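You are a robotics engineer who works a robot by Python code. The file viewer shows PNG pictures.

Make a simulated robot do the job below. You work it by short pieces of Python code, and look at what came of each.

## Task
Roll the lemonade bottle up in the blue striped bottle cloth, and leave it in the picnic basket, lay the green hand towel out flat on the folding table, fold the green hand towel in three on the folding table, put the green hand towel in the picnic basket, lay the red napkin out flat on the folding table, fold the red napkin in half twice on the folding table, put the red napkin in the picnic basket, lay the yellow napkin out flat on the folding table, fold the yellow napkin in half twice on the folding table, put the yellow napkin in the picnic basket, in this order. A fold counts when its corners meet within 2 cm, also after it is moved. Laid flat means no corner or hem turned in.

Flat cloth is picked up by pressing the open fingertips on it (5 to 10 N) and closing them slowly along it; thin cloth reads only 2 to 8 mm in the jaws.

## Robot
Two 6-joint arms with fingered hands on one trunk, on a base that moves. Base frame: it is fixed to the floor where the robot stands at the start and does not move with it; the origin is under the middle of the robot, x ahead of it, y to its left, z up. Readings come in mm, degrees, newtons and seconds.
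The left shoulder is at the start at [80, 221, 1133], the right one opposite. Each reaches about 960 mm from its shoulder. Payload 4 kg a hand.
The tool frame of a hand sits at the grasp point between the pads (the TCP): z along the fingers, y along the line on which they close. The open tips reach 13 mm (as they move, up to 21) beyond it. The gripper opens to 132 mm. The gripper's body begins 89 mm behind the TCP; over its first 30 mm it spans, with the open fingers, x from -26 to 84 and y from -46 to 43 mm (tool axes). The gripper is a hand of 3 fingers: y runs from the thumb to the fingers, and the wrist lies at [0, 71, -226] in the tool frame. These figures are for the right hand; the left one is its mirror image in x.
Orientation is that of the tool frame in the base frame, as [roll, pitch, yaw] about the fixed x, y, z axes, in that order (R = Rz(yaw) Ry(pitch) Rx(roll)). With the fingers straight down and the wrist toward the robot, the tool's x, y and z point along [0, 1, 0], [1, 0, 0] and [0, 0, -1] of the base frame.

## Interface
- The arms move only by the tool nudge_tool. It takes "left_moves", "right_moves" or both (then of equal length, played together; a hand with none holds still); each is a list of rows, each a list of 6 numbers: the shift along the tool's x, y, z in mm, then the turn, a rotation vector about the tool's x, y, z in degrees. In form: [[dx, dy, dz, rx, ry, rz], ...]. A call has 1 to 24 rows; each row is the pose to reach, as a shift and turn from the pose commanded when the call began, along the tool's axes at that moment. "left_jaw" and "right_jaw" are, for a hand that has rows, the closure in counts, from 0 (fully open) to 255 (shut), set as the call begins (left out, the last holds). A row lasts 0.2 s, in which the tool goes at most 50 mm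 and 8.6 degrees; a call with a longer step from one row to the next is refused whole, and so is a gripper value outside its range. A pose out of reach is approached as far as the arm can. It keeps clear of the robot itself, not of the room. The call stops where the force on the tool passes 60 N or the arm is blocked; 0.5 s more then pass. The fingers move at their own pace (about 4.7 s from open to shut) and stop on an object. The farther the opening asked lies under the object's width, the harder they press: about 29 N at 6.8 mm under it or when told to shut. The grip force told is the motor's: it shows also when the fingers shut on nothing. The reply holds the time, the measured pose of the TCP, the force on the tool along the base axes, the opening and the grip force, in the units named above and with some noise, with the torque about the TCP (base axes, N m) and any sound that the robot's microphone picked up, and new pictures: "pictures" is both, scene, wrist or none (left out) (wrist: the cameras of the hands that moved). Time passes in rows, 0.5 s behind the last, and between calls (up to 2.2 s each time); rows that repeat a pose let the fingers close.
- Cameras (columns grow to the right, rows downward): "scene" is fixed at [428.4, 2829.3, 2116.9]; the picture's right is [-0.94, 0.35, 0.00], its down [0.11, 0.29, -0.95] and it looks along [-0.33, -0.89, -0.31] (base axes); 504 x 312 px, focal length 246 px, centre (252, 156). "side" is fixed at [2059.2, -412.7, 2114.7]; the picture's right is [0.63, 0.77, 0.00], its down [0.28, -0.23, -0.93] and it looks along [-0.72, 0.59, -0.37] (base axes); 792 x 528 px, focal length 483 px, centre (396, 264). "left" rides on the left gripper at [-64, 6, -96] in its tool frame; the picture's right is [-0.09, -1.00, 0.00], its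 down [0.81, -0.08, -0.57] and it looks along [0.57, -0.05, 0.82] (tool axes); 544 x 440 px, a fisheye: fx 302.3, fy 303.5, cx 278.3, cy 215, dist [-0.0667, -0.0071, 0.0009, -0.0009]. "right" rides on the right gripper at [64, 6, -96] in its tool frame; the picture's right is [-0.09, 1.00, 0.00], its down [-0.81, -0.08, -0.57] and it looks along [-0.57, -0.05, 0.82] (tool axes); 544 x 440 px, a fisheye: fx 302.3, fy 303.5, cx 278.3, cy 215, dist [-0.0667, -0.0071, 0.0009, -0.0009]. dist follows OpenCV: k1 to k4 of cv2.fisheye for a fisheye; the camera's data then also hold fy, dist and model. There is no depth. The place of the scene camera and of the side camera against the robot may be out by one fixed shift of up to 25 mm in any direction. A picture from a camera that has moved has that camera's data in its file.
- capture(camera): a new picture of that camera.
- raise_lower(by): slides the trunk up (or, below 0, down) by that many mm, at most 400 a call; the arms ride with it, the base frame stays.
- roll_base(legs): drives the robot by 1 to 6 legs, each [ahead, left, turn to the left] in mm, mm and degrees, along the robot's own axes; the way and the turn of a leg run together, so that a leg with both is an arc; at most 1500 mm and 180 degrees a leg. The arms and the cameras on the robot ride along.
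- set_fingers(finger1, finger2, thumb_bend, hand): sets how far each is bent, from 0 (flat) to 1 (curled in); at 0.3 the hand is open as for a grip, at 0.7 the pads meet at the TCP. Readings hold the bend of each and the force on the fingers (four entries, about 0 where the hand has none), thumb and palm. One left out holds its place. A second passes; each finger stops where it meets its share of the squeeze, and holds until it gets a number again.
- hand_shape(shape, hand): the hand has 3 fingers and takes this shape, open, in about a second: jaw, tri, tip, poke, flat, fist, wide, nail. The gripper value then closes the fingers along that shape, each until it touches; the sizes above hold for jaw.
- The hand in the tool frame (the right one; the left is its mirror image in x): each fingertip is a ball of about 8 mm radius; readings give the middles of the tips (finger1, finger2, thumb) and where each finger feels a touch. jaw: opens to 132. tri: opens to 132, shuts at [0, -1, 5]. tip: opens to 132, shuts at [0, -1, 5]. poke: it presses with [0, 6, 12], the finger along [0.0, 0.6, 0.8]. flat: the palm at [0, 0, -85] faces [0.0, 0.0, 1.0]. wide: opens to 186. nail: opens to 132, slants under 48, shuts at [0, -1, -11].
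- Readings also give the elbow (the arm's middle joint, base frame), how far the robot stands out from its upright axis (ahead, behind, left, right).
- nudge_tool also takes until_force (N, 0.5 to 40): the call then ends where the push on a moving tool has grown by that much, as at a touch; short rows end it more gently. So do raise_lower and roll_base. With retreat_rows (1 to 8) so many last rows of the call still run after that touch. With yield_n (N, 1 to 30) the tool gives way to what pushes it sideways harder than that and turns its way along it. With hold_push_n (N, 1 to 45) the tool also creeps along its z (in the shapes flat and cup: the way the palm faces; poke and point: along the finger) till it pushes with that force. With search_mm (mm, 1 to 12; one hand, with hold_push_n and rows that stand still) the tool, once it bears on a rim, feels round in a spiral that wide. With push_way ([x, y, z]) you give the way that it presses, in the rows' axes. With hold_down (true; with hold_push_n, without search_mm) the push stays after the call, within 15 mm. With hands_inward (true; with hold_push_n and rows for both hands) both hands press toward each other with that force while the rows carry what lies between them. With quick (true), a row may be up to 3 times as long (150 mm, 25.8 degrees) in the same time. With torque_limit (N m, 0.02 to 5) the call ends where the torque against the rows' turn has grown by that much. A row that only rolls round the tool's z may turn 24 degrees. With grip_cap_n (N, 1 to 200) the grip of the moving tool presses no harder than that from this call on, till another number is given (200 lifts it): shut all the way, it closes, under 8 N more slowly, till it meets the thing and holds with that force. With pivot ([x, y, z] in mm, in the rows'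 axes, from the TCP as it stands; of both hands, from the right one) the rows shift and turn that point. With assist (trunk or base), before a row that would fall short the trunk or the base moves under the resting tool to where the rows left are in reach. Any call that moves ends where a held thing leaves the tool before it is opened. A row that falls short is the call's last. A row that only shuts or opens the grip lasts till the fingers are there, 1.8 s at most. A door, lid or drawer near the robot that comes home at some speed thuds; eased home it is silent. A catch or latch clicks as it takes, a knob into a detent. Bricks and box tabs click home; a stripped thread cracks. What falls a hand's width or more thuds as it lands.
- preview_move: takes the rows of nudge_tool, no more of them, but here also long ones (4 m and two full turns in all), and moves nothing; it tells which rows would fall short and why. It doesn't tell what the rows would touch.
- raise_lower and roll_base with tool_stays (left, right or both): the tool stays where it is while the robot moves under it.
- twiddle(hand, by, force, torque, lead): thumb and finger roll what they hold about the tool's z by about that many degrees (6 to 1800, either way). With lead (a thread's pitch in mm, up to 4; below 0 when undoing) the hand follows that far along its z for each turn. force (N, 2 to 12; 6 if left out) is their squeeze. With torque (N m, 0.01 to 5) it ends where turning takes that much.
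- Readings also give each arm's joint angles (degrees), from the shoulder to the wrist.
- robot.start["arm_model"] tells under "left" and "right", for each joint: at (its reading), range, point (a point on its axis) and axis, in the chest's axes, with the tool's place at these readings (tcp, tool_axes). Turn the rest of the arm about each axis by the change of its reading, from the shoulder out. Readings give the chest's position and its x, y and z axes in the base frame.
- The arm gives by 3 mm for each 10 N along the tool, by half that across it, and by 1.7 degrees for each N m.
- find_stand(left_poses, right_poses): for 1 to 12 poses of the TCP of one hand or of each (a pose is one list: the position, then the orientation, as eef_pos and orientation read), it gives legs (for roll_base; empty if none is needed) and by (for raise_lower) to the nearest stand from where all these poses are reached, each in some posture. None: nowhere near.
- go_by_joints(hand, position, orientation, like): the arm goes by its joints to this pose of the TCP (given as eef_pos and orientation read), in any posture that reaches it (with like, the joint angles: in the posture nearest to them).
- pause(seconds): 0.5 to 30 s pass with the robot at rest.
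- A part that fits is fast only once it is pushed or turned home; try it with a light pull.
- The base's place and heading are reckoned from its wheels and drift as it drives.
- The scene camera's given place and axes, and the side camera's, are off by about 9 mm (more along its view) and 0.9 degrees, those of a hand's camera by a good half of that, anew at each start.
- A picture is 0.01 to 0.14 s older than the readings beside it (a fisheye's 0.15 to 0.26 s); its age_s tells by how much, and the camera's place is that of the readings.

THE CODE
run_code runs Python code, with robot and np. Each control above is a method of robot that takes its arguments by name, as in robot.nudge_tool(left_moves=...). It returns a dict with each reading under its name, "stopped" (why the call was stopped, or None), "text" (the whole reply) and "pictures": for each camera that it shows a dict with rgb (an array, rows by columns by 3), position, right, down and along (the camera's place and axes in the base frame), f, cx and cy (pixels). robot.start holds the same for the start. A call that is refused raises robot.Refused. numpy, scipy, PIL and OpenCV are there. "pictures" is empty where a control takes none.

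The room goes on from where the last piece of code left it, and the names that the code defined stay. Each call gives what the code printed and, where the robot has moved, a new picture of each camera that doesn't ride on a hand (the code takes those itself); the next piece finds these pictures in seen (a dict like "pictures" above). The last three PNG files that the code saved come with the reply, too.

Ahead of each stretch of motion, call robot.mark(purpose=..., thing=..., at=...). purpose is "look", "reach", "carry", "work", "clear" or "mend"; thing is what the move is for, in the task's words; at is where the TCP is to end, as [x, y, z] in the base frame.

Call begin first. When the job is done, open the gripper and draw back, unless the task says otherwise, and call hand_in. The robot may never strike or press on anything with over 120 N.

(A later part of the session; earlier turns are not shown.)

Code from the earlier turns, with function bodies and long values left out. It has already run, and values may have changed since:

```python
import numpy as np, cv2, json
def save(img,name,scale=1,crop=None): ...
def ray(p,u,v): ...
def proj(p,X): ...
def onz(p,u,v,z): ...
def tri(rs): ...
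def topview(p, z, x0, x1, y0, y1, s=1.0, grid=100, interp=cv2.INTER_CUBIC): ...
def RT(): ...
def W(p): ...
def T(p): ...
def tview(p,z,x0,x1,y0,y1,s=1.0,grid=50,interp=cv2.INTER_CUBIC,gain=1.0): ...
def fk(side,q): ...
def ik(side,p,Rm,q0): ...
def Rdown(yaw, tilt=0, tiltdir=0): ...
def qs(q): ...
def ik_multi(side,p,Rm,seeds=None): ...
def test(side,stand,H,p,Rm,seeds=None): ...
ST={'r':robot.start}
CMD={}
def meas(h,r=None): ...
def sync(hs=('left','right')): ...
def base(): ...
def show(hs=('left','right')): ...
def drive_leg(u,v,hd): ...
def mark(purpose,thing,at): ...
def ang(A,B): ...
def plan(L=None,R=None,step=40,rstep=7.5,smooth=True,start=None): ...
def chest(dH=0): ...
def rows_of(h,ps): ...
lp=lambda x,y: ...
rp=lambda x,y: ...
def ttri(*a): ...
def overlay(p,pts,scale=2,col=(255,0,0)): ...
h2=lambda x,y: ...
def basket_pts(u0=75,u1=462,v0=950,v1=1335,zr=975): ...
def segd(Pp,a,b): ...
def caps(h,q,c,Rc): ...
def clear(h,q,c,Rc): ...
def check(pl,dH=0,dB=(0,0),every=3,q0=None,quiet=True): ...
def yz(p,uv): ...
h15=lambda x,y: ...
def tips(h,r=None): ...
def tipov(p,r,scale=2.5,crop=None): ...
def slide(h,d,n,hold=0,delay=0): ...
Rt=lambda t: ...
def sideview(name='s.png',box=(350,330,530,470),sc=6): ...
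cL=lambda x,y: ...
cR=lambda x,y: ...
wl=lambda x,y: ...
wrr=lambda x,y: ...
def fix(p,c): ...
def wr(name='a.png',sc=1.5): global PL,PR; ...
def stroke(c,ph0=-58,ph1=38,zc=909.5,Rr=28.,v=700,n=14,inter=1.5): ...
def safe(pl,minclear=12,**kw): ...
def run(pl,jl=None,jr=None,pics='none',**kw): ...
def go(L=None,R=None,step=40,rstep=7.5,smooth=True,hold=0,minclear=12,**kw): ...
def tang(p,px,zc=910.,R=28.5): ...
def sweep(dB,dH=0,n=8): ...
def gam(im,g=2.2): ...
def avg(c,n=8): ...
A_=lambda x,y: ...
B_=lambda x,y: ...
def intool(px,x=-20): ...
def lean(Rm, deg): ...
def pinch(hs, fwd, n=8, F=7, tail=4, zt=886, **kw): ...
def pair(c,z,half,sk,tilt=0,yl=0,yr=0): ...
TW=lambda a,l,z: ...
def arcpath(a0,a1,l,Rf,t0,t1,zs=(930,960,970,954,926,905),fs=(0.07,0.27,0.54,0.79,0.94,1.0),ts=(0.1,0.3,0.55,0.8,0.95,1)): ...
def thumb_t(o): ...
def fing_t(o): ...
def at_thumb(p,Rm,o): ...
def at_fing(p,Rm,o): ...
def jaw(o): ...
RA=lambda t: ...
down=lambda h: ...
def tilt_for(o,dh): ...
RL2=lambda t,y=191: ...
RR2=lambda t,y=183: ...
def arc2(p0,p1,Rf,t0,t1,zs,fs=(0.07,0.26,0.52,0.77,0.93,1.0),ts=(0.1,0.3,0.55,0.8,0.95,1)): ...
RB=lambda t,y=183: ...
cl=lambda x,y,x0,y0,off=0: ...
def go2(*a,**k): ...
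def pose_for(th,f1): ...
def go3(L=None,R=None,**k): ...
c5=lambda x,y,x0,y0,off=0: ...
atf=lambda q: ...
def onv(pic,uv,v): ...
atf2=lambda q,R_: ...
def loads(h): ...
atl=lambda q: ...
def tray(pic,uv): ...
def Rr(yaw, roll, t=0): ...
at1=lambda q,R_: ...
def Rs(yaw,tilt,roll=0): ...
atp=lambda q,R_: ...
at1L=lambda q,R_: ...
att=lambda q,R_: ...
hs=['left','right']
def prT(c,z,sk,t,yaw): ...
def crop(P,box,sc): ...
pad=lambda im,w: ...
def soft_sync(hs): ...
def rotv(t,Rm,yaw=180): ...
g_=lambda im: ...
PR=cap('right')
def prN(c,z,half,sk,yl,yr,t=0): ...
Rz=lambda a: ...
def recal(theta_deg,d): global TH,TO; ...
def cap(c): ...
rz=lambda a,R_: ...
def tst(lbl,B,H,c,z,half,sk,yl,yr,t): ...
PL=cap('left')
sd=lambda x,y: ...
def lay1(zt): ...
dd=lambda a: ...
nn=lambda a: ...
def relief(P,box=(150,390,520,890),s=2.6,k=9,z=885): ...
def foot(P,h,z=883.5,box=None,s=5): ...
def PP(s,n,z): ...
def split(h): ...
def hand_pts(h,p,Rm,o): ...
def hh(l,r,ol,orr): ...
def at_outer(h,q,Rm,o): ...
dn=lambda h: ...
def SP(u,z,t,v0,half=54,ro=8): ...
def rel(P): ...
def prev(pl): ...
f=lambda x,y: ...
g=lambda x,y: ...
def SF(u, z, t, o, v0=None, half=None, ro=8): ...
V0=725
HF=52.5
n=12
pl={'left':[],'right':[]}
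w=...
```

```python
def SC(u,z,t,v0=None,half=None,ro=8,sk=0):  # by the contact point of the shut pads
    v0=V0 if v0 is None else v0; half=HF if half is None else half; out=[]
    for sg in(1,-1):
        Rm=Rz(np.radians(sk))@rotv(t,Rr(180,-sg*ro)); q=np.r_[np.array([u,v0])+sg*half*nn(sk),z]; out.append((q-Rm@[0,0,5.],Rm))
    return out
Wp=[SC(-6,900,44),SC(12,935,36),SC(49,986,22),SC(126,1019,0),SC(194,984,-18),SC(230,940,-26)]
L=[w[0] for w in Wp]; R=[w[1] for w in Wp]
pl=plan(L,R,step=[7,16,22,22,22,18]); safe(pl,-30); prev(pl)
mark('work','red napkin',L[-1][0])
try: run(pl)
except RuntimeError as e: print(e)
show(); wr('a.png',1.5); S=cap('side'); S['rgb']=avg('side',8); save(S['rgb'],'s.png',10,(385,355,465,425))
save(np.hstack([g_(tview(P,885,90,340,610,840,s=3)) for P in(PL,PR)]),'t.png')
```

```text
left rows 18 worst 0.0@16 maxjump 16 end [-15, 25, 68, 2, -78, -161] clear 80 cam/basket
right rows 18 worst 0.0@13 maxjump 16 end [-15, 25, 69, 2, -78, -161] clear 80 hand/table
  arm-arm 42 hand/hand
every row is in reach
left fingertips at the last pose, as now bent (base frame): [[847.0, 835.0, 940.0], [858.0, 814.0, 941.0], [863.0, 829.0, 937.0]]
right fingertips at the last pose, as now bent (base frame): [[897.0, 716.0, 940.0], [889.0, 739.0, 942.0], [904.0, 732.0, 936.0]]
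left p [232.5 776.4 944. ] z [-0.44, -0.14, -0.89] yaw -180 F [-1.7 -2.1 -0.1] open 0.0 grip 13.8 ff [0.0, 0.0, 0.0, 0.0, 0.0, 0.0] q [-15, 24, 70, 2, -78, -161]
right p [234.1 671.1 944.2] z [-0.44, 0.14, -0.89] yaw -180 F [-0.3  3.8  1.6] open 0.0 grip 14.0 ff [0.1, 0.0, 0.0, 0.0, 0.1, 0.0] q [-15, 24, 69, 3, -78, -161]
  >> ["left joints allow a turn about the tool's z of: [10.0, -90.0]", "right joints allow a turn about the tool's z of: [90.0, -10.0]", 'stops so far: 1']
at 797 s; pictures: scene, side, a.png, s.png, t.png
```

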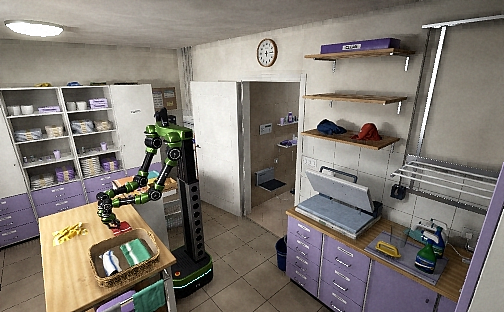

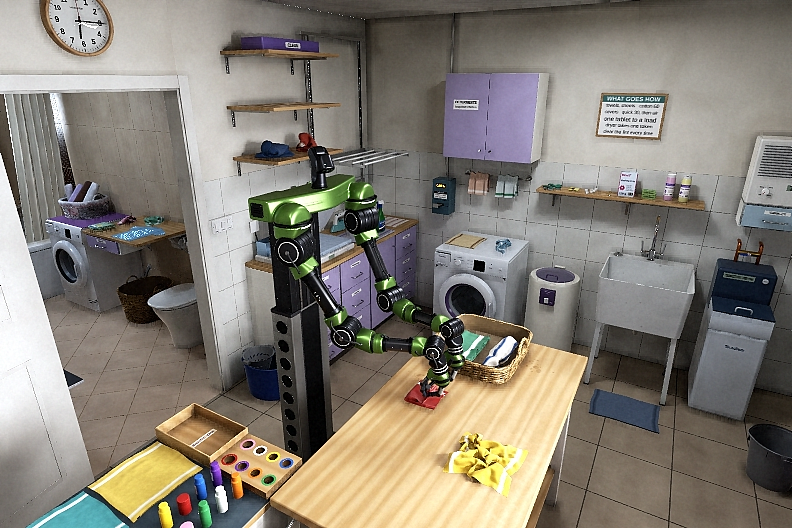

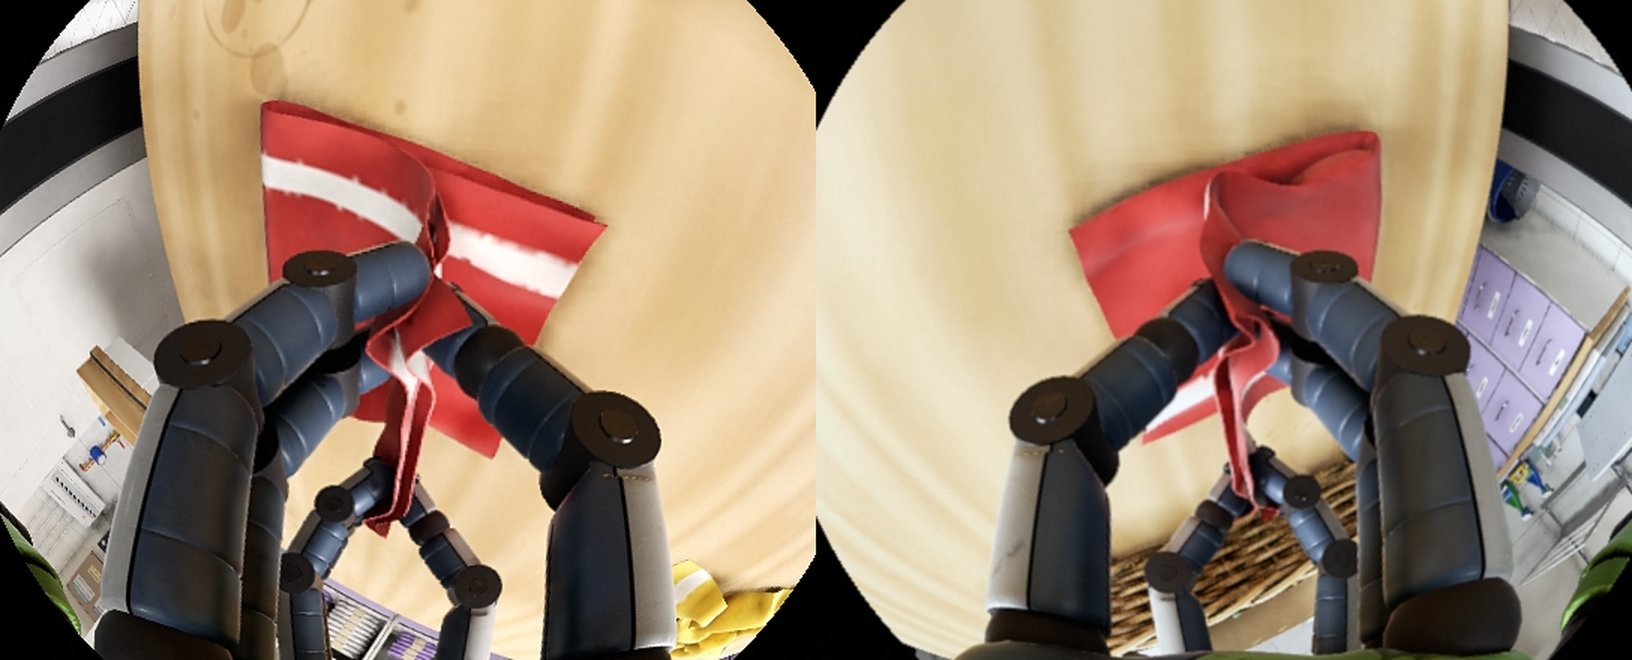

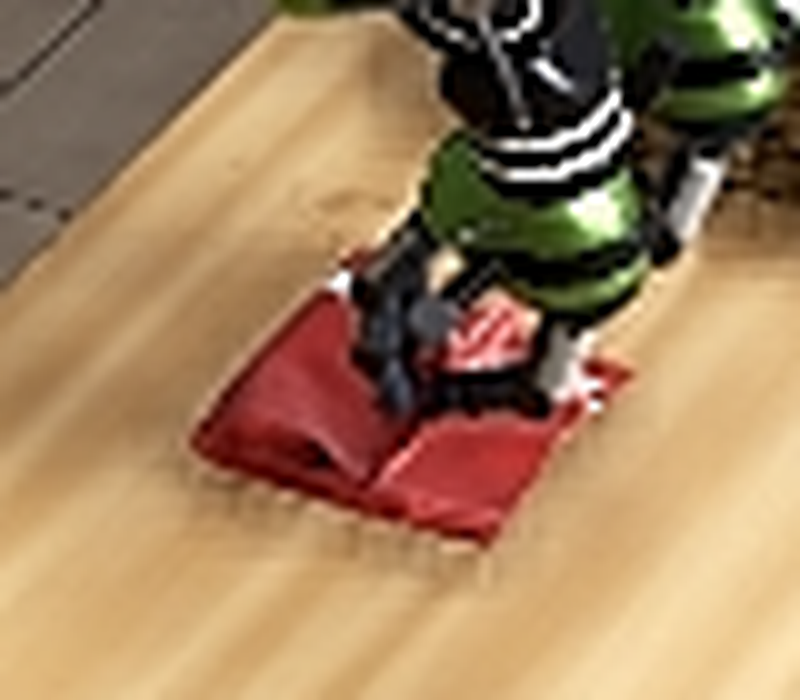

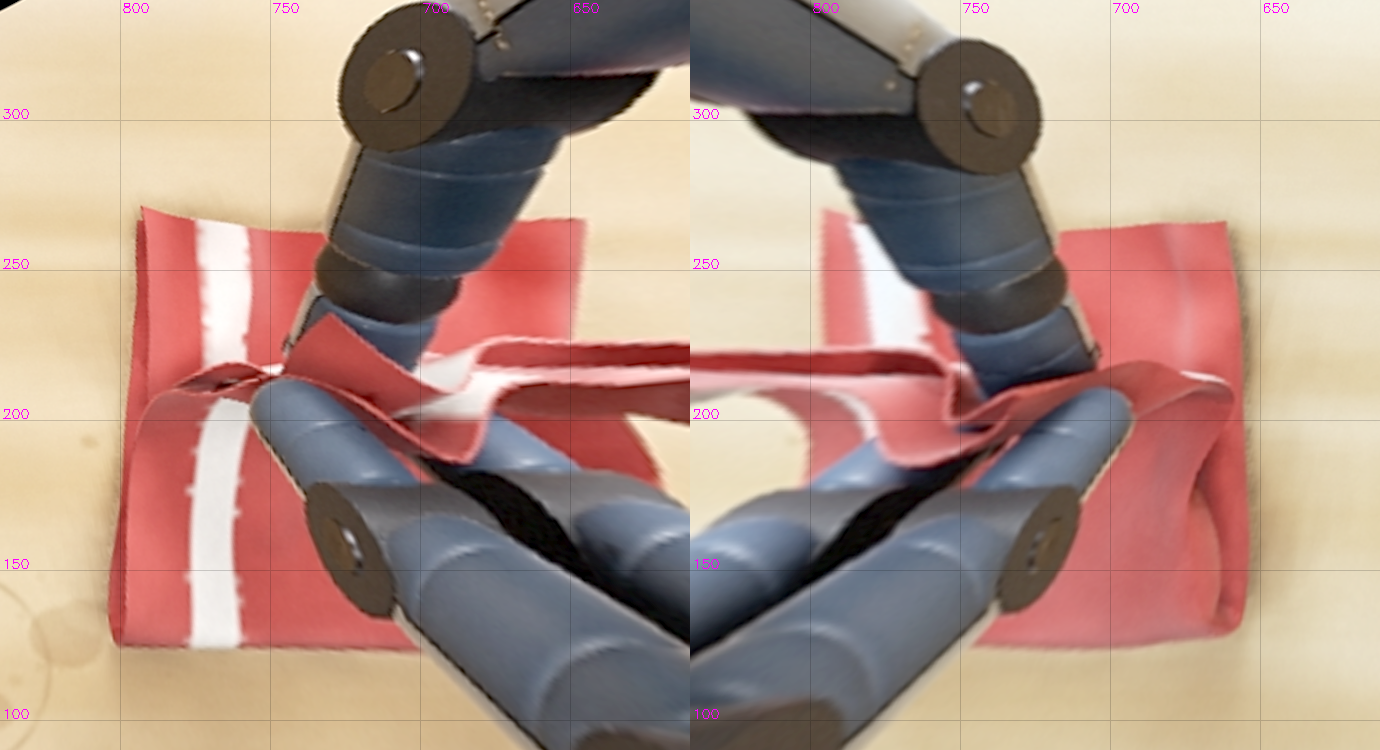

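```python
Wp=[SC(241,920,-29),SC(247,907,-30)]
mark('work','red napkin',Wp[-1][0][0])
go3([w[0] for w in Wp],[w[1] for w in Wp],step=[10,6],minclear=-14)
show(); print(tips('left').round(1),tips('right').round(1)); wr('a.png',1.5)
save(np.hstack([g_(tview(P,886,90,340,610,840,s=3)) for P in(PL,PR)]),'t.png')
```

```text
left rows 5 worst 0.0@1 maxjump 5 end [-14, 32, 51, 4, -71, -162] clear 65 cam/basket
right rows 5 worst 0.0@0 maxjump 5 end [-14, 32, 51, 4, -71, -162] clear 80 hand/table
  arm-arm 42 hand/hand
left p [250.6 776.5 910.2] z [-0.49, -0.14, -0.86] yaw 180 F [-2.3 -1.4 -0.1] open 0.0 grip 14.2 ff [0.0, 0.1, 0.1, 0.0, 0.0, 0.0] q [-14, 32, 51, 4, -71, -162]
right p [251.8 670.9 910.2] z [-0.5, 0.14, -0.86] yaw -180 F [-0.2  4.3  1.5] open 0.0 grip 14.3 ff [0.0, 0.0, 0.0, 0.0, 0.0, 0.0] q [-14, 32, 51, 4, -71, -163]
  >> ["left joints allow a turn about the tool's z of: [0.0, -50.0]", "right joints allow a turn about the tool's z of: [50.0, 0.0]", 'stops so far: 1']
[[242.9 787.8 906.7]
 [244.3 763.3 907.3]
 [254.5 775.9 902.4]] [[242.3 659.7 907.4]
 [244.7 683.3 909.8]
 [253.3 671.8 903.3]]
at 799 s; pictures: scene, side, a.png, t.png
```

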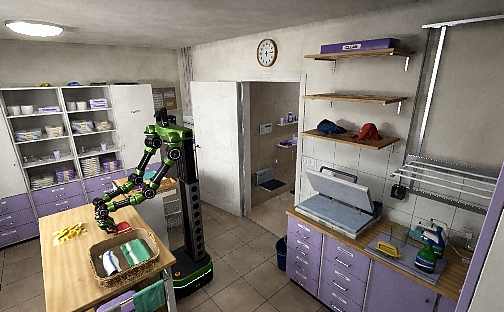

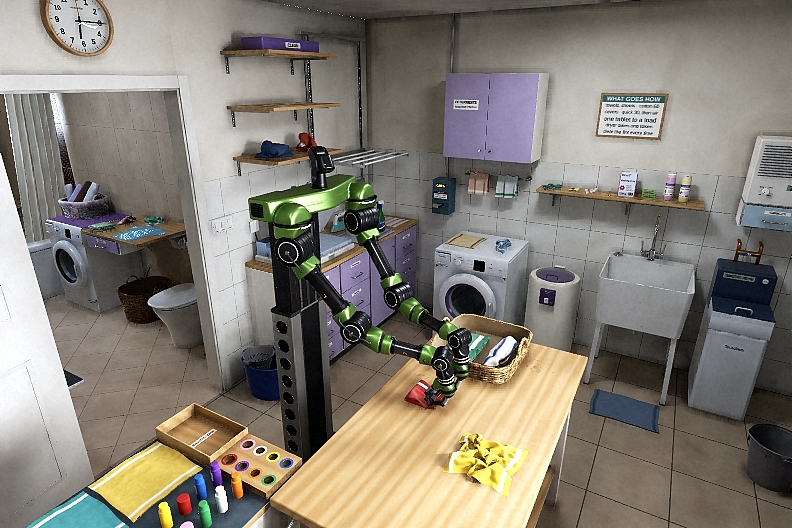

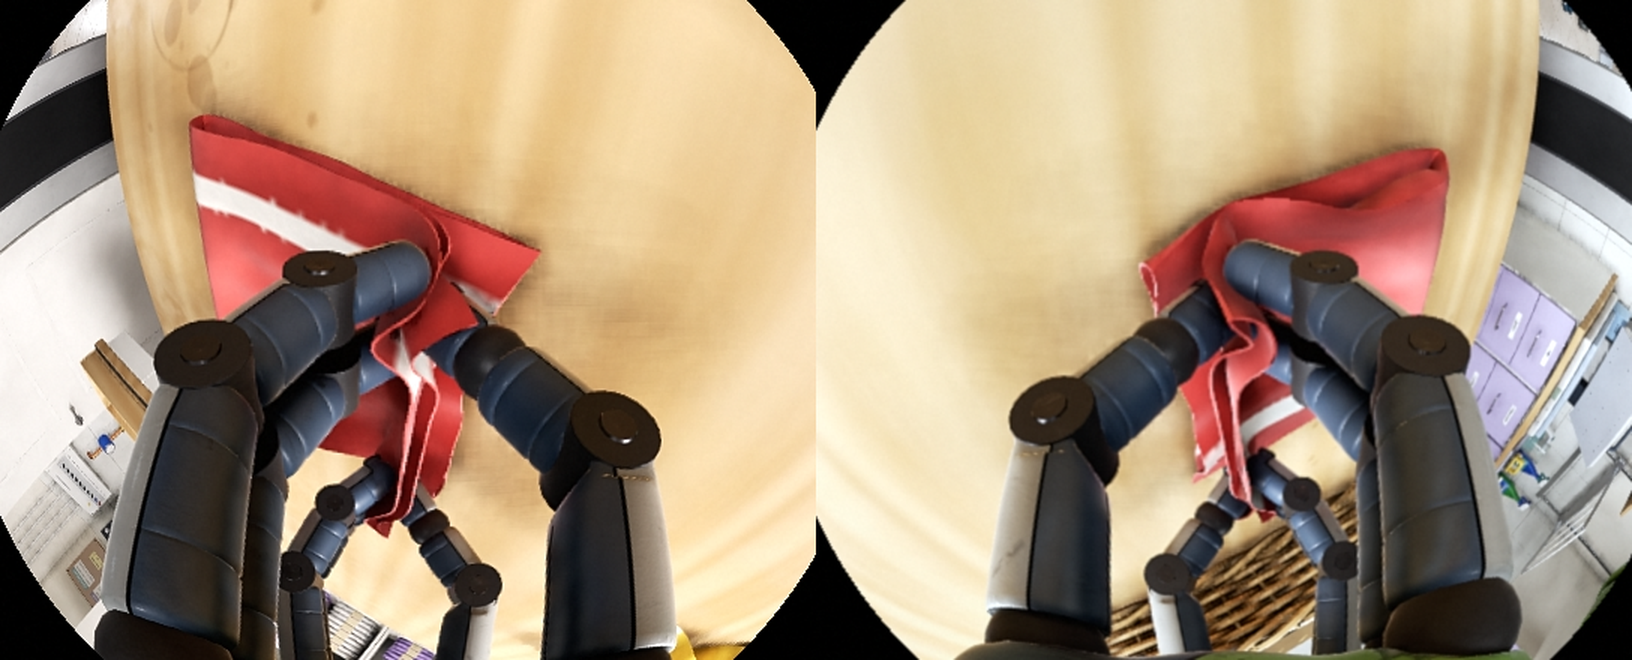

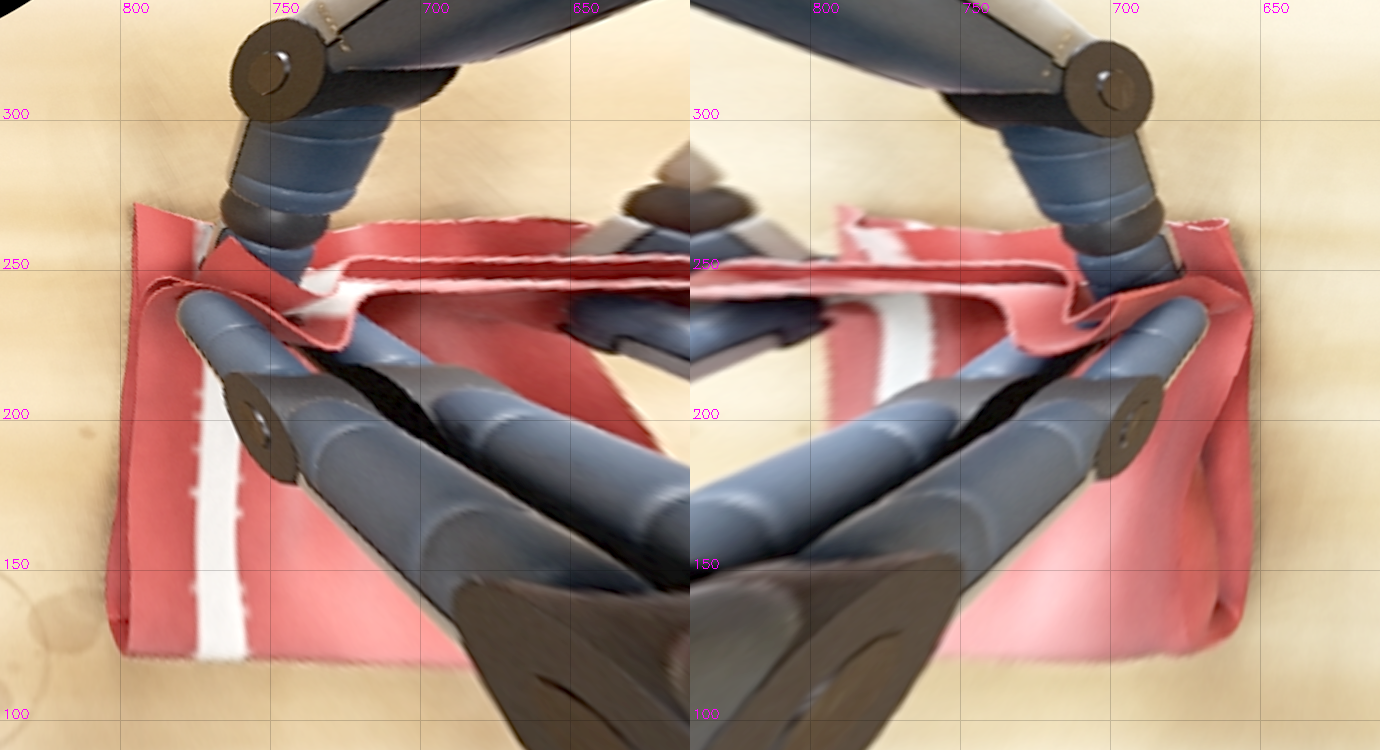

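```python
def STh(u,z,t,o,v0=None,half=None,ro=8):
    v0=V0 if v0 is None else v0; half=HF if half is None else half
    return [at_thumb((u,v0+sg*half,z),rotv(t,Rr(180,-sg*ro)),o) for sg in(1,-1)]
Wp=[STh(274,903,-29,40),STh(293,905,-24,40),STh(296,935,-15,40)]
pl=plan([Wp[0][0]],[Wp[0][1]],step=2); 
for h in hs: pl[h]=[CMD[h]]+pl[h]+[pl[h][-1]]*1
mark('clear','red napkin',Wp[-1][0][0])
try: run(safe(pl,-14),jl=jaw(40),jr=jaw(40))
except RuntimeError as e: print(e)
show()
go3([w[0] for w in Wp[1:]],[w[1] for w in Wp[1:]],step=[6,12],minclear=-14)
show(); wr('a.png',1.5); PL['rgb']=avg('left',4); PR['rgb']=avg('right',4)
save(np.hstack([g_(tview(P,887,90,340,610,840,s=3)) for P in(PL,PR)]),'t.png')
```

```text
left rows 7 worst 0.0@5 maxjump 1 end [-14, 31, 55, 3, -73, -162] clear 65 cam/basket
right rows 7 worst 0.0@3 maxjump 1 end [-14, 30, 55, 3, -73, -162] clear 80 hand/table
  arm-arm 42 hand/hand
left p [251.5 777.3 920.5] z [-0.48, -0.14, -0.86] yaw -180 F [-2.2  0.9 -0.8] open 39.8 grip 0.0 ff [0.0, 0.0, 0.1, 0.0, 0.1, 0.0] q [-14, 31, 55, 3, -73, -162]
right p [252.3 670.4 920. ] z [-0.49, 0.14, -0.86] yaw -180 F [-0.6  1.4  0.6] open 40.3 grip 0.1 ff [0.0, 0.1, 0.0, 0.0, 0.0, 0.1] q [-14, 31, 55, 4, -73, -162]
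  >> ["left joints allow a turn about the tool's z of: [10.0, -60.0]", "right joints allow a turn about the tool's z of: [60.0, -10.0]", 'stops so far: 1']
left rows 6 worst 0.0@4 maxjump 6 end [-15, 23, 72, 0, -69, -161] clear 68 cam/basket
right rows 6 worst 0.0@1 maxjump 6 end [-15, 23, 72, 0, -69, -161] clear 91 hand/table
  arm-arm 42 hand/hand
left p [269.8 777.2 946. ] z [-0.26, -0.14, -0.96] yaw 180 F [-1.2  0.7 -0.4] open 39.8 grip 0.0 ff [0.1, 0.0, 0.0, 0.0, 0.0, 0.0] q [-15, 23, 72, 0, -69, -161]
right p [270.4 670.6 945.4] z [-0.26, 0.14, -0.96] yaw -180 F [-0.2  0.1  0.5] open 40.3 grip 0.0 ff [0.0, 0.1, 0.0, 0.0, 0.1, 0.0] q [-15, 23, 72, 0, -69, -161]
  >> ["left joints allow a turn about the tool's z of: [10.0, -100.0]", "right joints allow a turn about the tool's z of: [100.0, -10.0]", 'stops so far: 1']
at 804 s; pictures: scene, side, a.png, t.png
```

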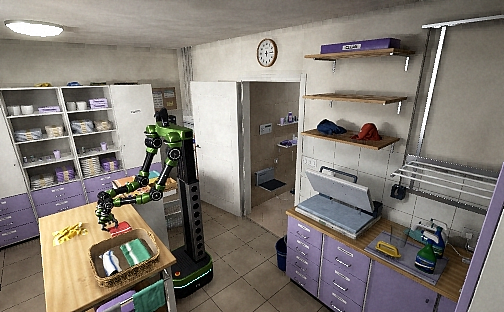

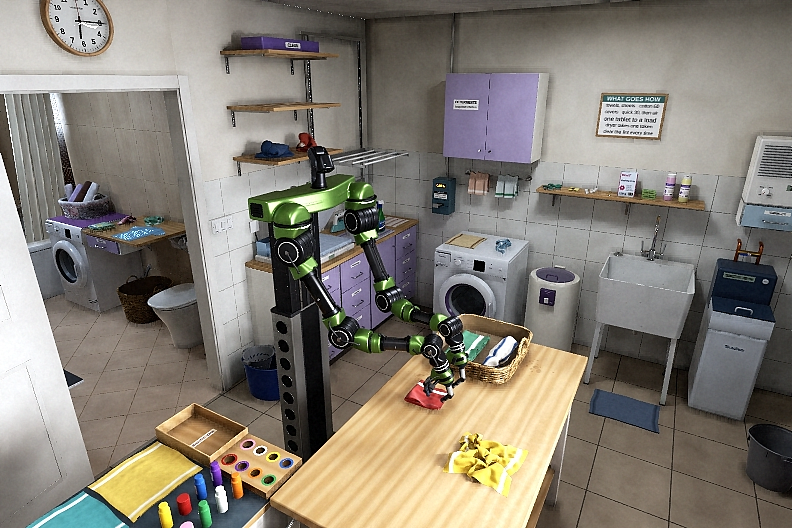

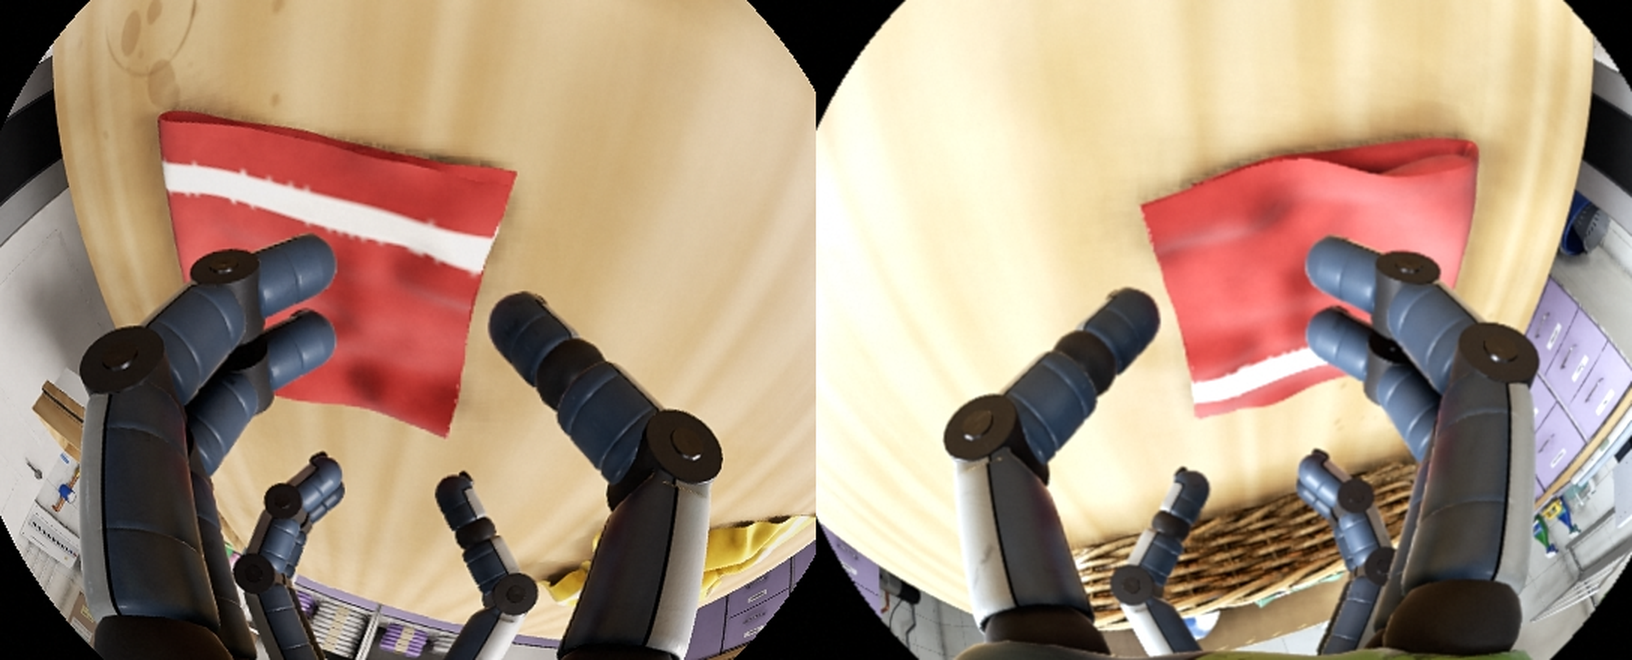

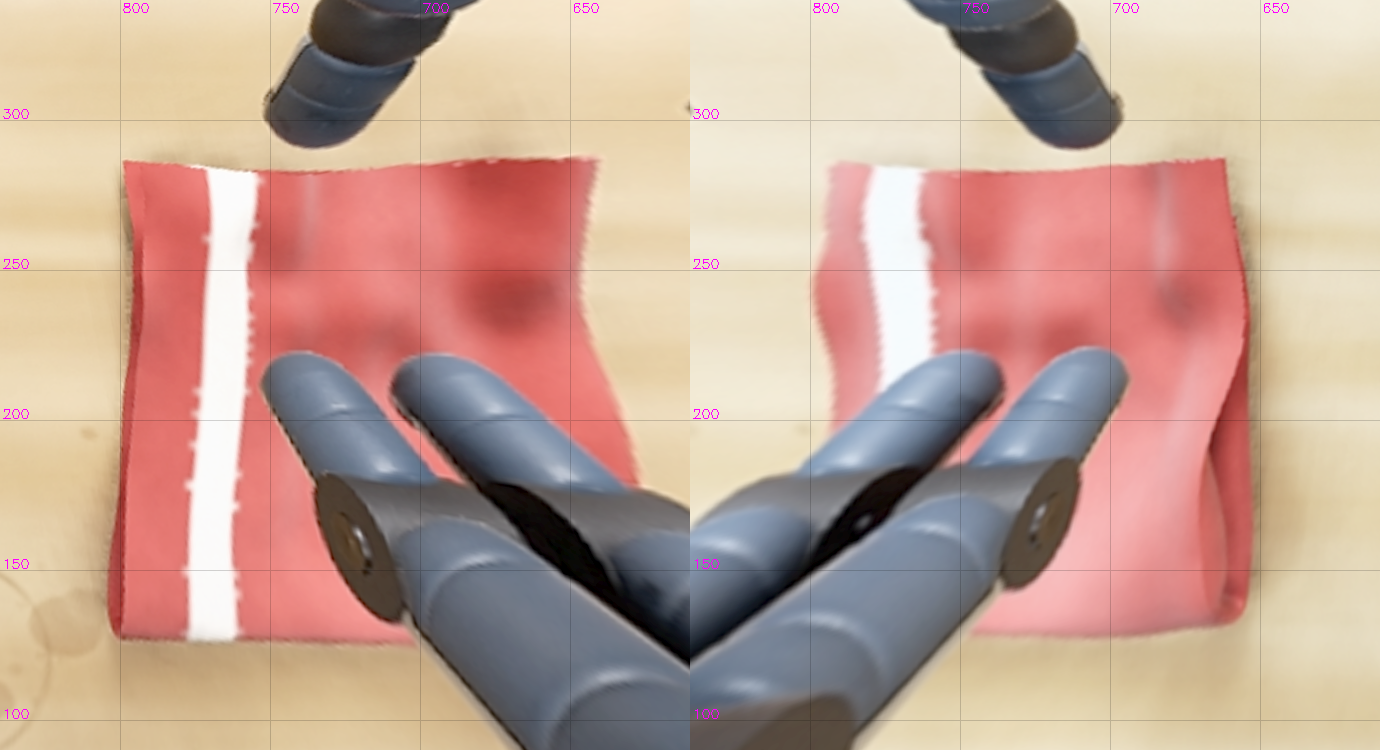

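```python
PL['rgb']=avg('left',12); PR['rgb']=avg('right',12)
save(g_(crop(PL,(250,90,370,200),9)),'a.png'); save(g_(crop(PR,(200,80,330,200),8)),'b.png')
save(avg('side',16),'s.png',16,(400,375,455,415))
print(ttri((PL,f(516,172)),(PR,g(1196,417))),ttri((PL,f(448,437)),(PR,g(1141,205))))
```

```text
(array([286.1, 797.2, 882.9]), array([0.3, 0.3])) (array([287.7, 657.1, 896.7]), array([0.6, 0.6]))
at 804 s; pictures: a.png, b.png, s.png
```

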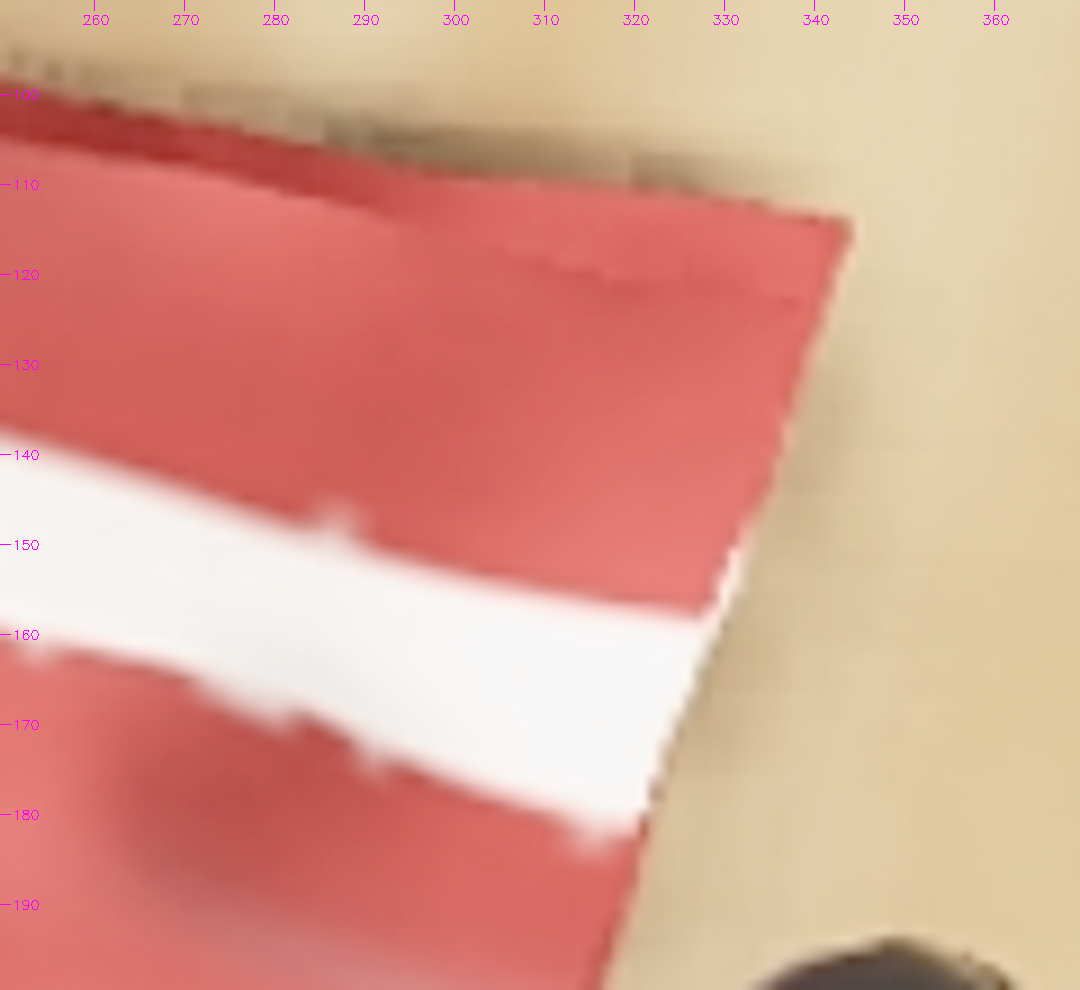

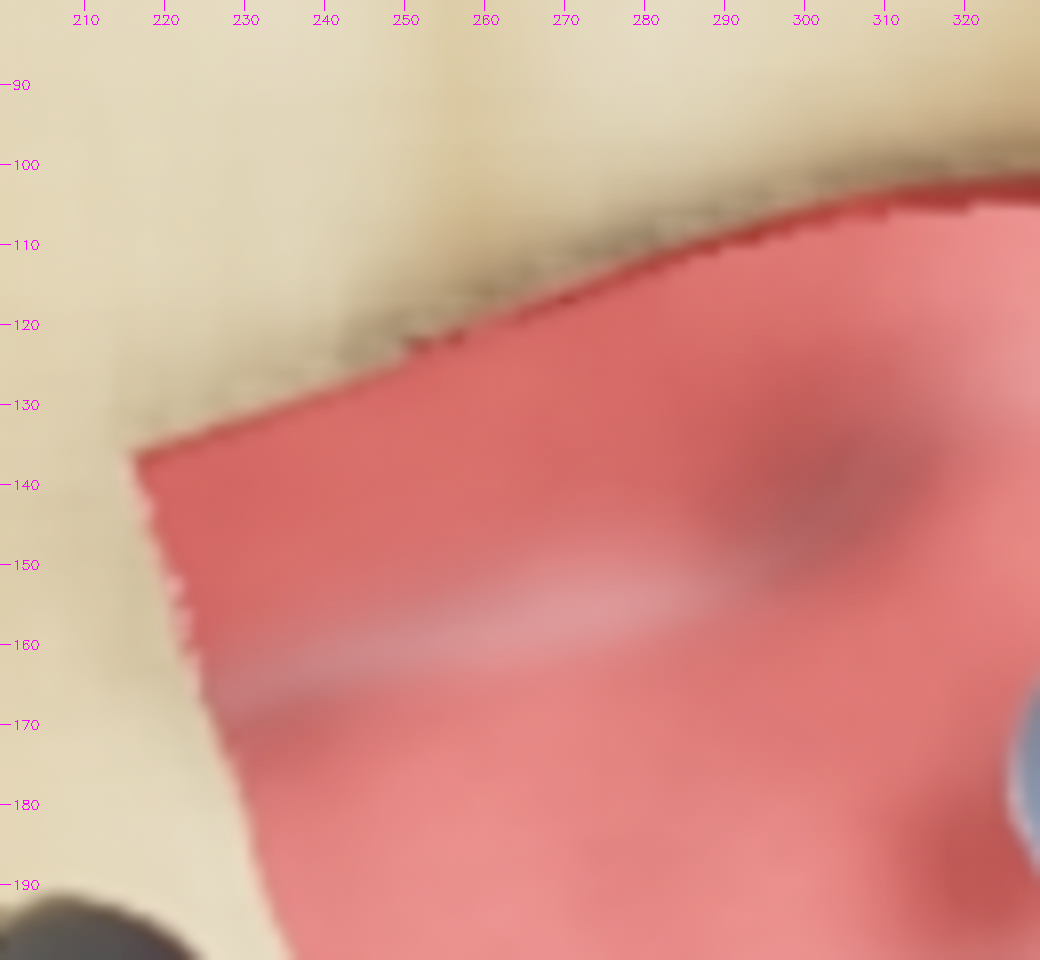

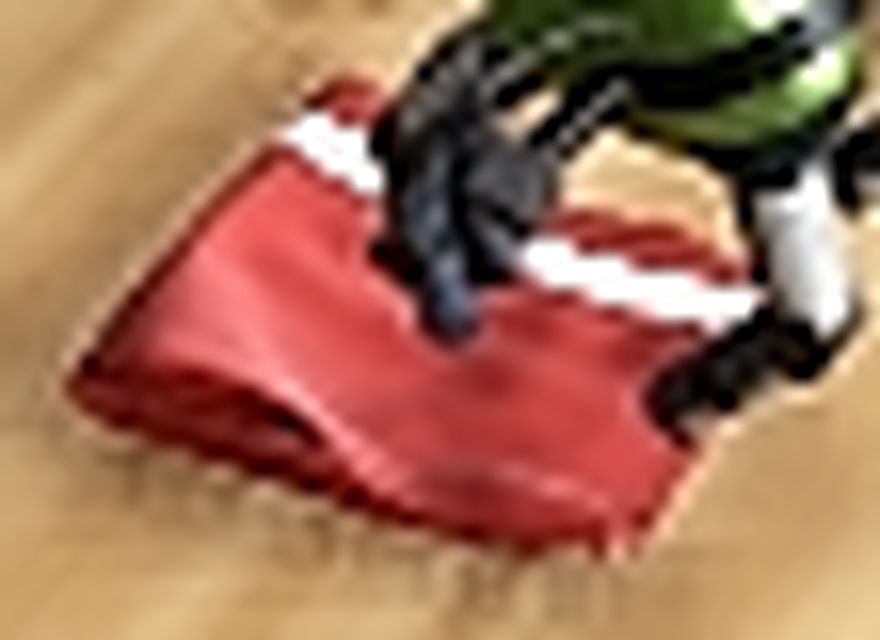

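```python
def TH1(h,u,v,z,t=-22,o=40,ro=8): return at_thumb((u,v,z),rotv(t,Rr(180,-ro if h=='left' else ro)),o)
mark('mend','red napkin',TH1('left',299,657,891.3)[0])
go([TH1('left',302,657,941,-16)],[TH1('right',302,550,945,-16)],step=25)
ST['r']=robot.raise_lower(by=-45); sync(); print(chest()[0]); show()
L=[TH1('left',301,657,892),TH1('left',292.5,657,891.3),TH1('left',289,658,897),TH1('left',284,660,904),TH1('left',277,666,906)]
R=[TH1('right',302,550,900)]*2+[TH1('right',302,552,900),TH1('right',302,554,900),TH1('right',302,560,900)]
go(L,R,step=[4,3,3,3,4],rstep=3,minclear=-14)
show(); print(tips('left').round(1)); wr('a.png',1.5)
```

```text
left rows 5 worst 0.0@4 maxjump 4 end [-27, 33, 57, -5, -65, -149] clear 105 cam/basket
right rows 5 worst 12.7@4 maxjump 3 end [-2, 21, 76, 4, -73, -172] clear 128 hand/table
  arm-arm 38 hand/hand
Traceback (most recent call last):
  File "code315", line 3, in <module>
    go([TH1('left',302,657,941,-16)],[TH1('right',302,550,945,-16)],step=25)
    ~~^^^^^^^^^^^^^^^^^^^^^^^^^^^^^^^^^^^^^^^^^^^^^^^^^^^^^^^^^^^^^^^^^^^^^^
  File "code32", line 33, in go
    return run(safe(pl,minclear),**kw)
               ~~~~^^^^^^^^^^^^^
  File "code32", line 11, in safe
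    if float(w[w.index('worst')+1].split('@')[0])>2.5 or float(w[w.index('clear')+1])<minclear or float(w[w.index('maxjump')+1])>28: raise RuntimeError('plan not ok')
                                                                                                                                     ^^^^^^^^^^^^^^^^^^^^^^^^^^^^^^^^^
RuntimeError: plan not ok
at 804 s; pictures: none, as the robot has not moved
```

```python
def TH1(h,u,v,z,t=-22,o=40,ro=8,dy=0): return at_thumb((u,v,z),Rz(np.radians(dy))@rotv(t,Rr(180,-ro if h=='left' else ro)),o)
go([TH1('left',302,657,941,-16)],[TH1('right',302,535,948,-16,dy=-12)],step=25)
ST['r']=robot.raise_lower(by=-45); sync(); print(chest()[0]); show()
L=[TH1('left',301,657,892),TH1('left',292.5,657,891.3),TH1('left',289,658,897),TH1('left',284,660,904),TH1('left',277,666,906)]
go(L,None,step=[4,3,3,3,4],rstep=3,minclear=-14)
show(); print(tips('left').round(1)); wr('a.png',1.5)
```

```text
left rows 6 worst 0.0@5 maxjump 3 end [-27, 33, 57, -5, -65, -149] clear 101 cam/basket
right rows 6 worst 0.0@1 maxjump 2 end [-1, 20, 78, 1, -73, -163] clear 128 hand/table
  arm-arm 45 hand/hand
[-324.7  723.1 1475.5]
left p [276.1 656.  907.2] z [-0.27, -0.14, -0.95] yaw 180 F [-1.9  0.1  0.2] open 39.8 grip 0.1 ff [0.1, 0.0, 0.0, 0.0, 0.1, 0.0] q [-27, 33, 58, -6, -66, -149]
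right p [276.4 538.1 914. ] z [-0.24, 0.19, -0.95] yaw 168 F [-0.1  0.1  1.2] open 40.3 grip 0.1 ff [0.1, 0.1, 0.0, 0.0, 0.0, 0.0] q [0, 20, 78, 1, -73, -164]
  >> ['stops so far: 1']
left rows 13 worst 0.0@7 maxjump 5 end [-26, 32, 61, -2, -73, -150] clear 81 hand/table
  arm-arm 61 fore/fore
left p [252.  666.2 920.7] z [-0.37, -0.14, -0.92] yaw 180 F [-1.5  0.6 -0.2] open 39.8 grip 0.1 ff [0.0, 0.1, 0.0, 0.1, 0.0, 0.1] q [-26, 31, 62, -2, -74, -150]
right p [277.  538.1 913.7] z [-0.24, 0.19, -0.95] yaw 168 F [0.5 0.2 0.8] open 40.3 grip 0.1 ff [0.0, 0.0, 0.1, 0.0, 0.1, 0.1] q [0, 20, 78, 1, -73, -164]
  >> ["left joints allow a turn about the tool's z of: [20.0, -60.0]", 'stops so far: 1']
[[223.8 677.7 924.5]
 [224.5 653.  927.9]
 [276.9 665.6 906.8]]
at 810 s; pictures: scene, side, a.png
```

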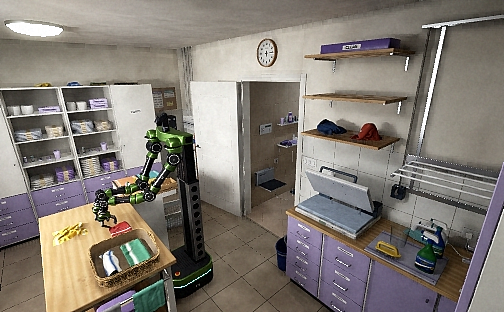

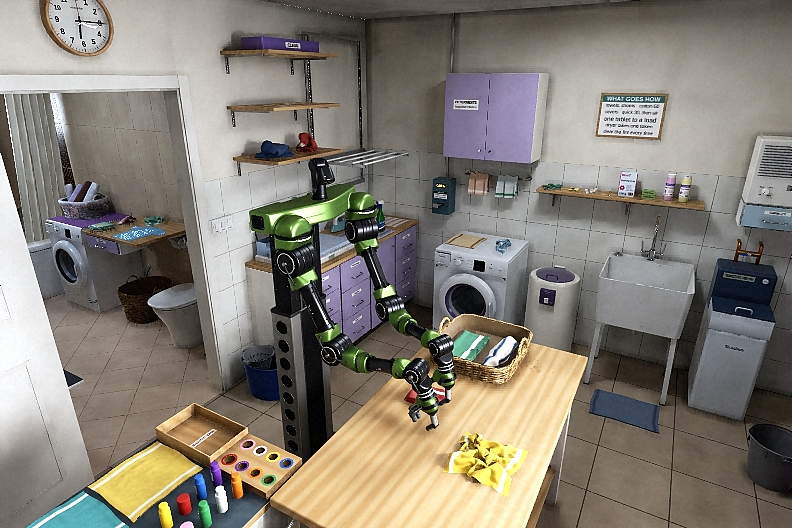

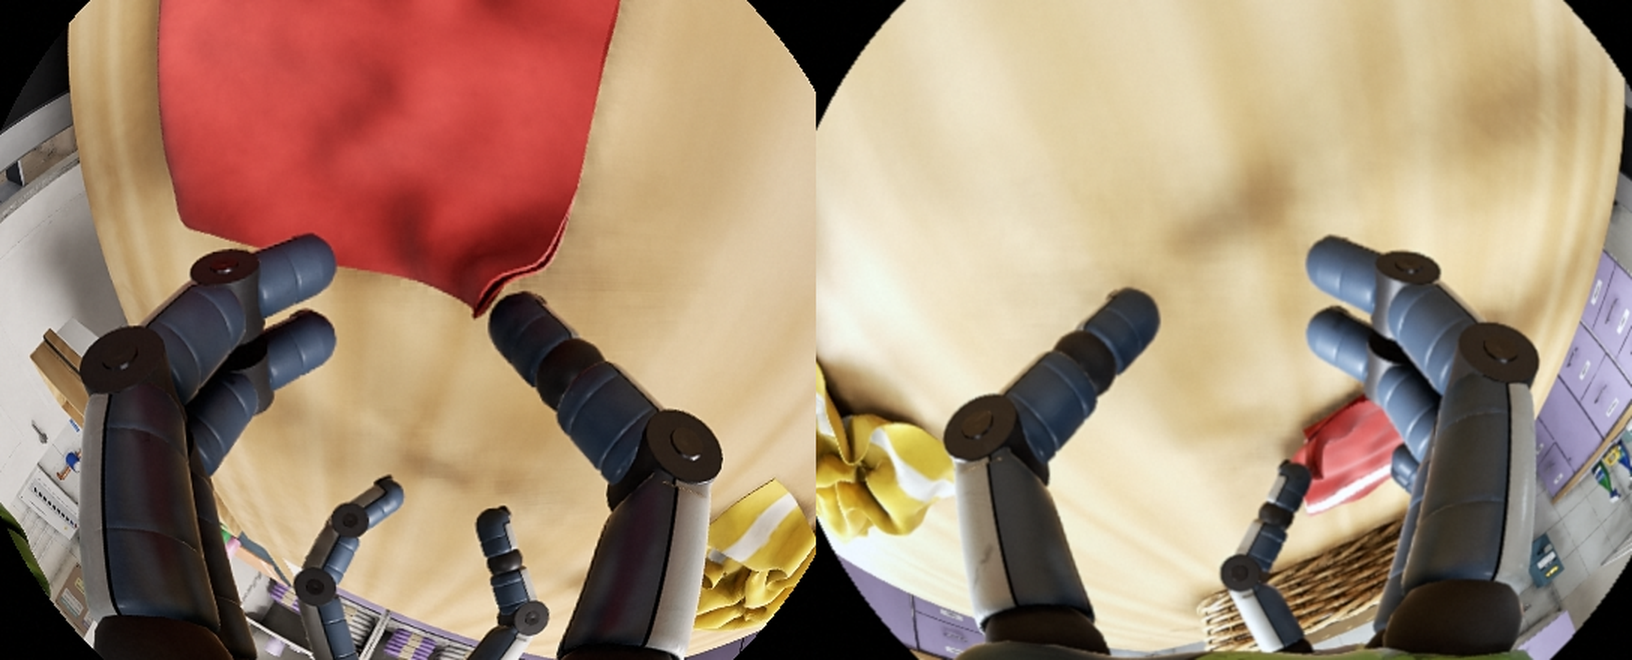

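```python
PL['rgb']=avg('left',6); PR['rgb']=avg('right',8)
save(g_(crop(PR,(290,240,420,370),8)),'a.png')
S=cap('side'); S['rgb']=avg('side',12)
save(np.hstack([g_(tview(PL,888,90,340,610,840,s=3)),g_(tview(PR,888,90,340,610,840,s=3))]),'t.png')
print(ttri((PL,f(475,318)),(PR,g(1295,437))))
```

```text
(array([268.3, 650.2, 893.4]), array([3.7, 3.7]))
at 810 s; pictures: a.png, t.png
```

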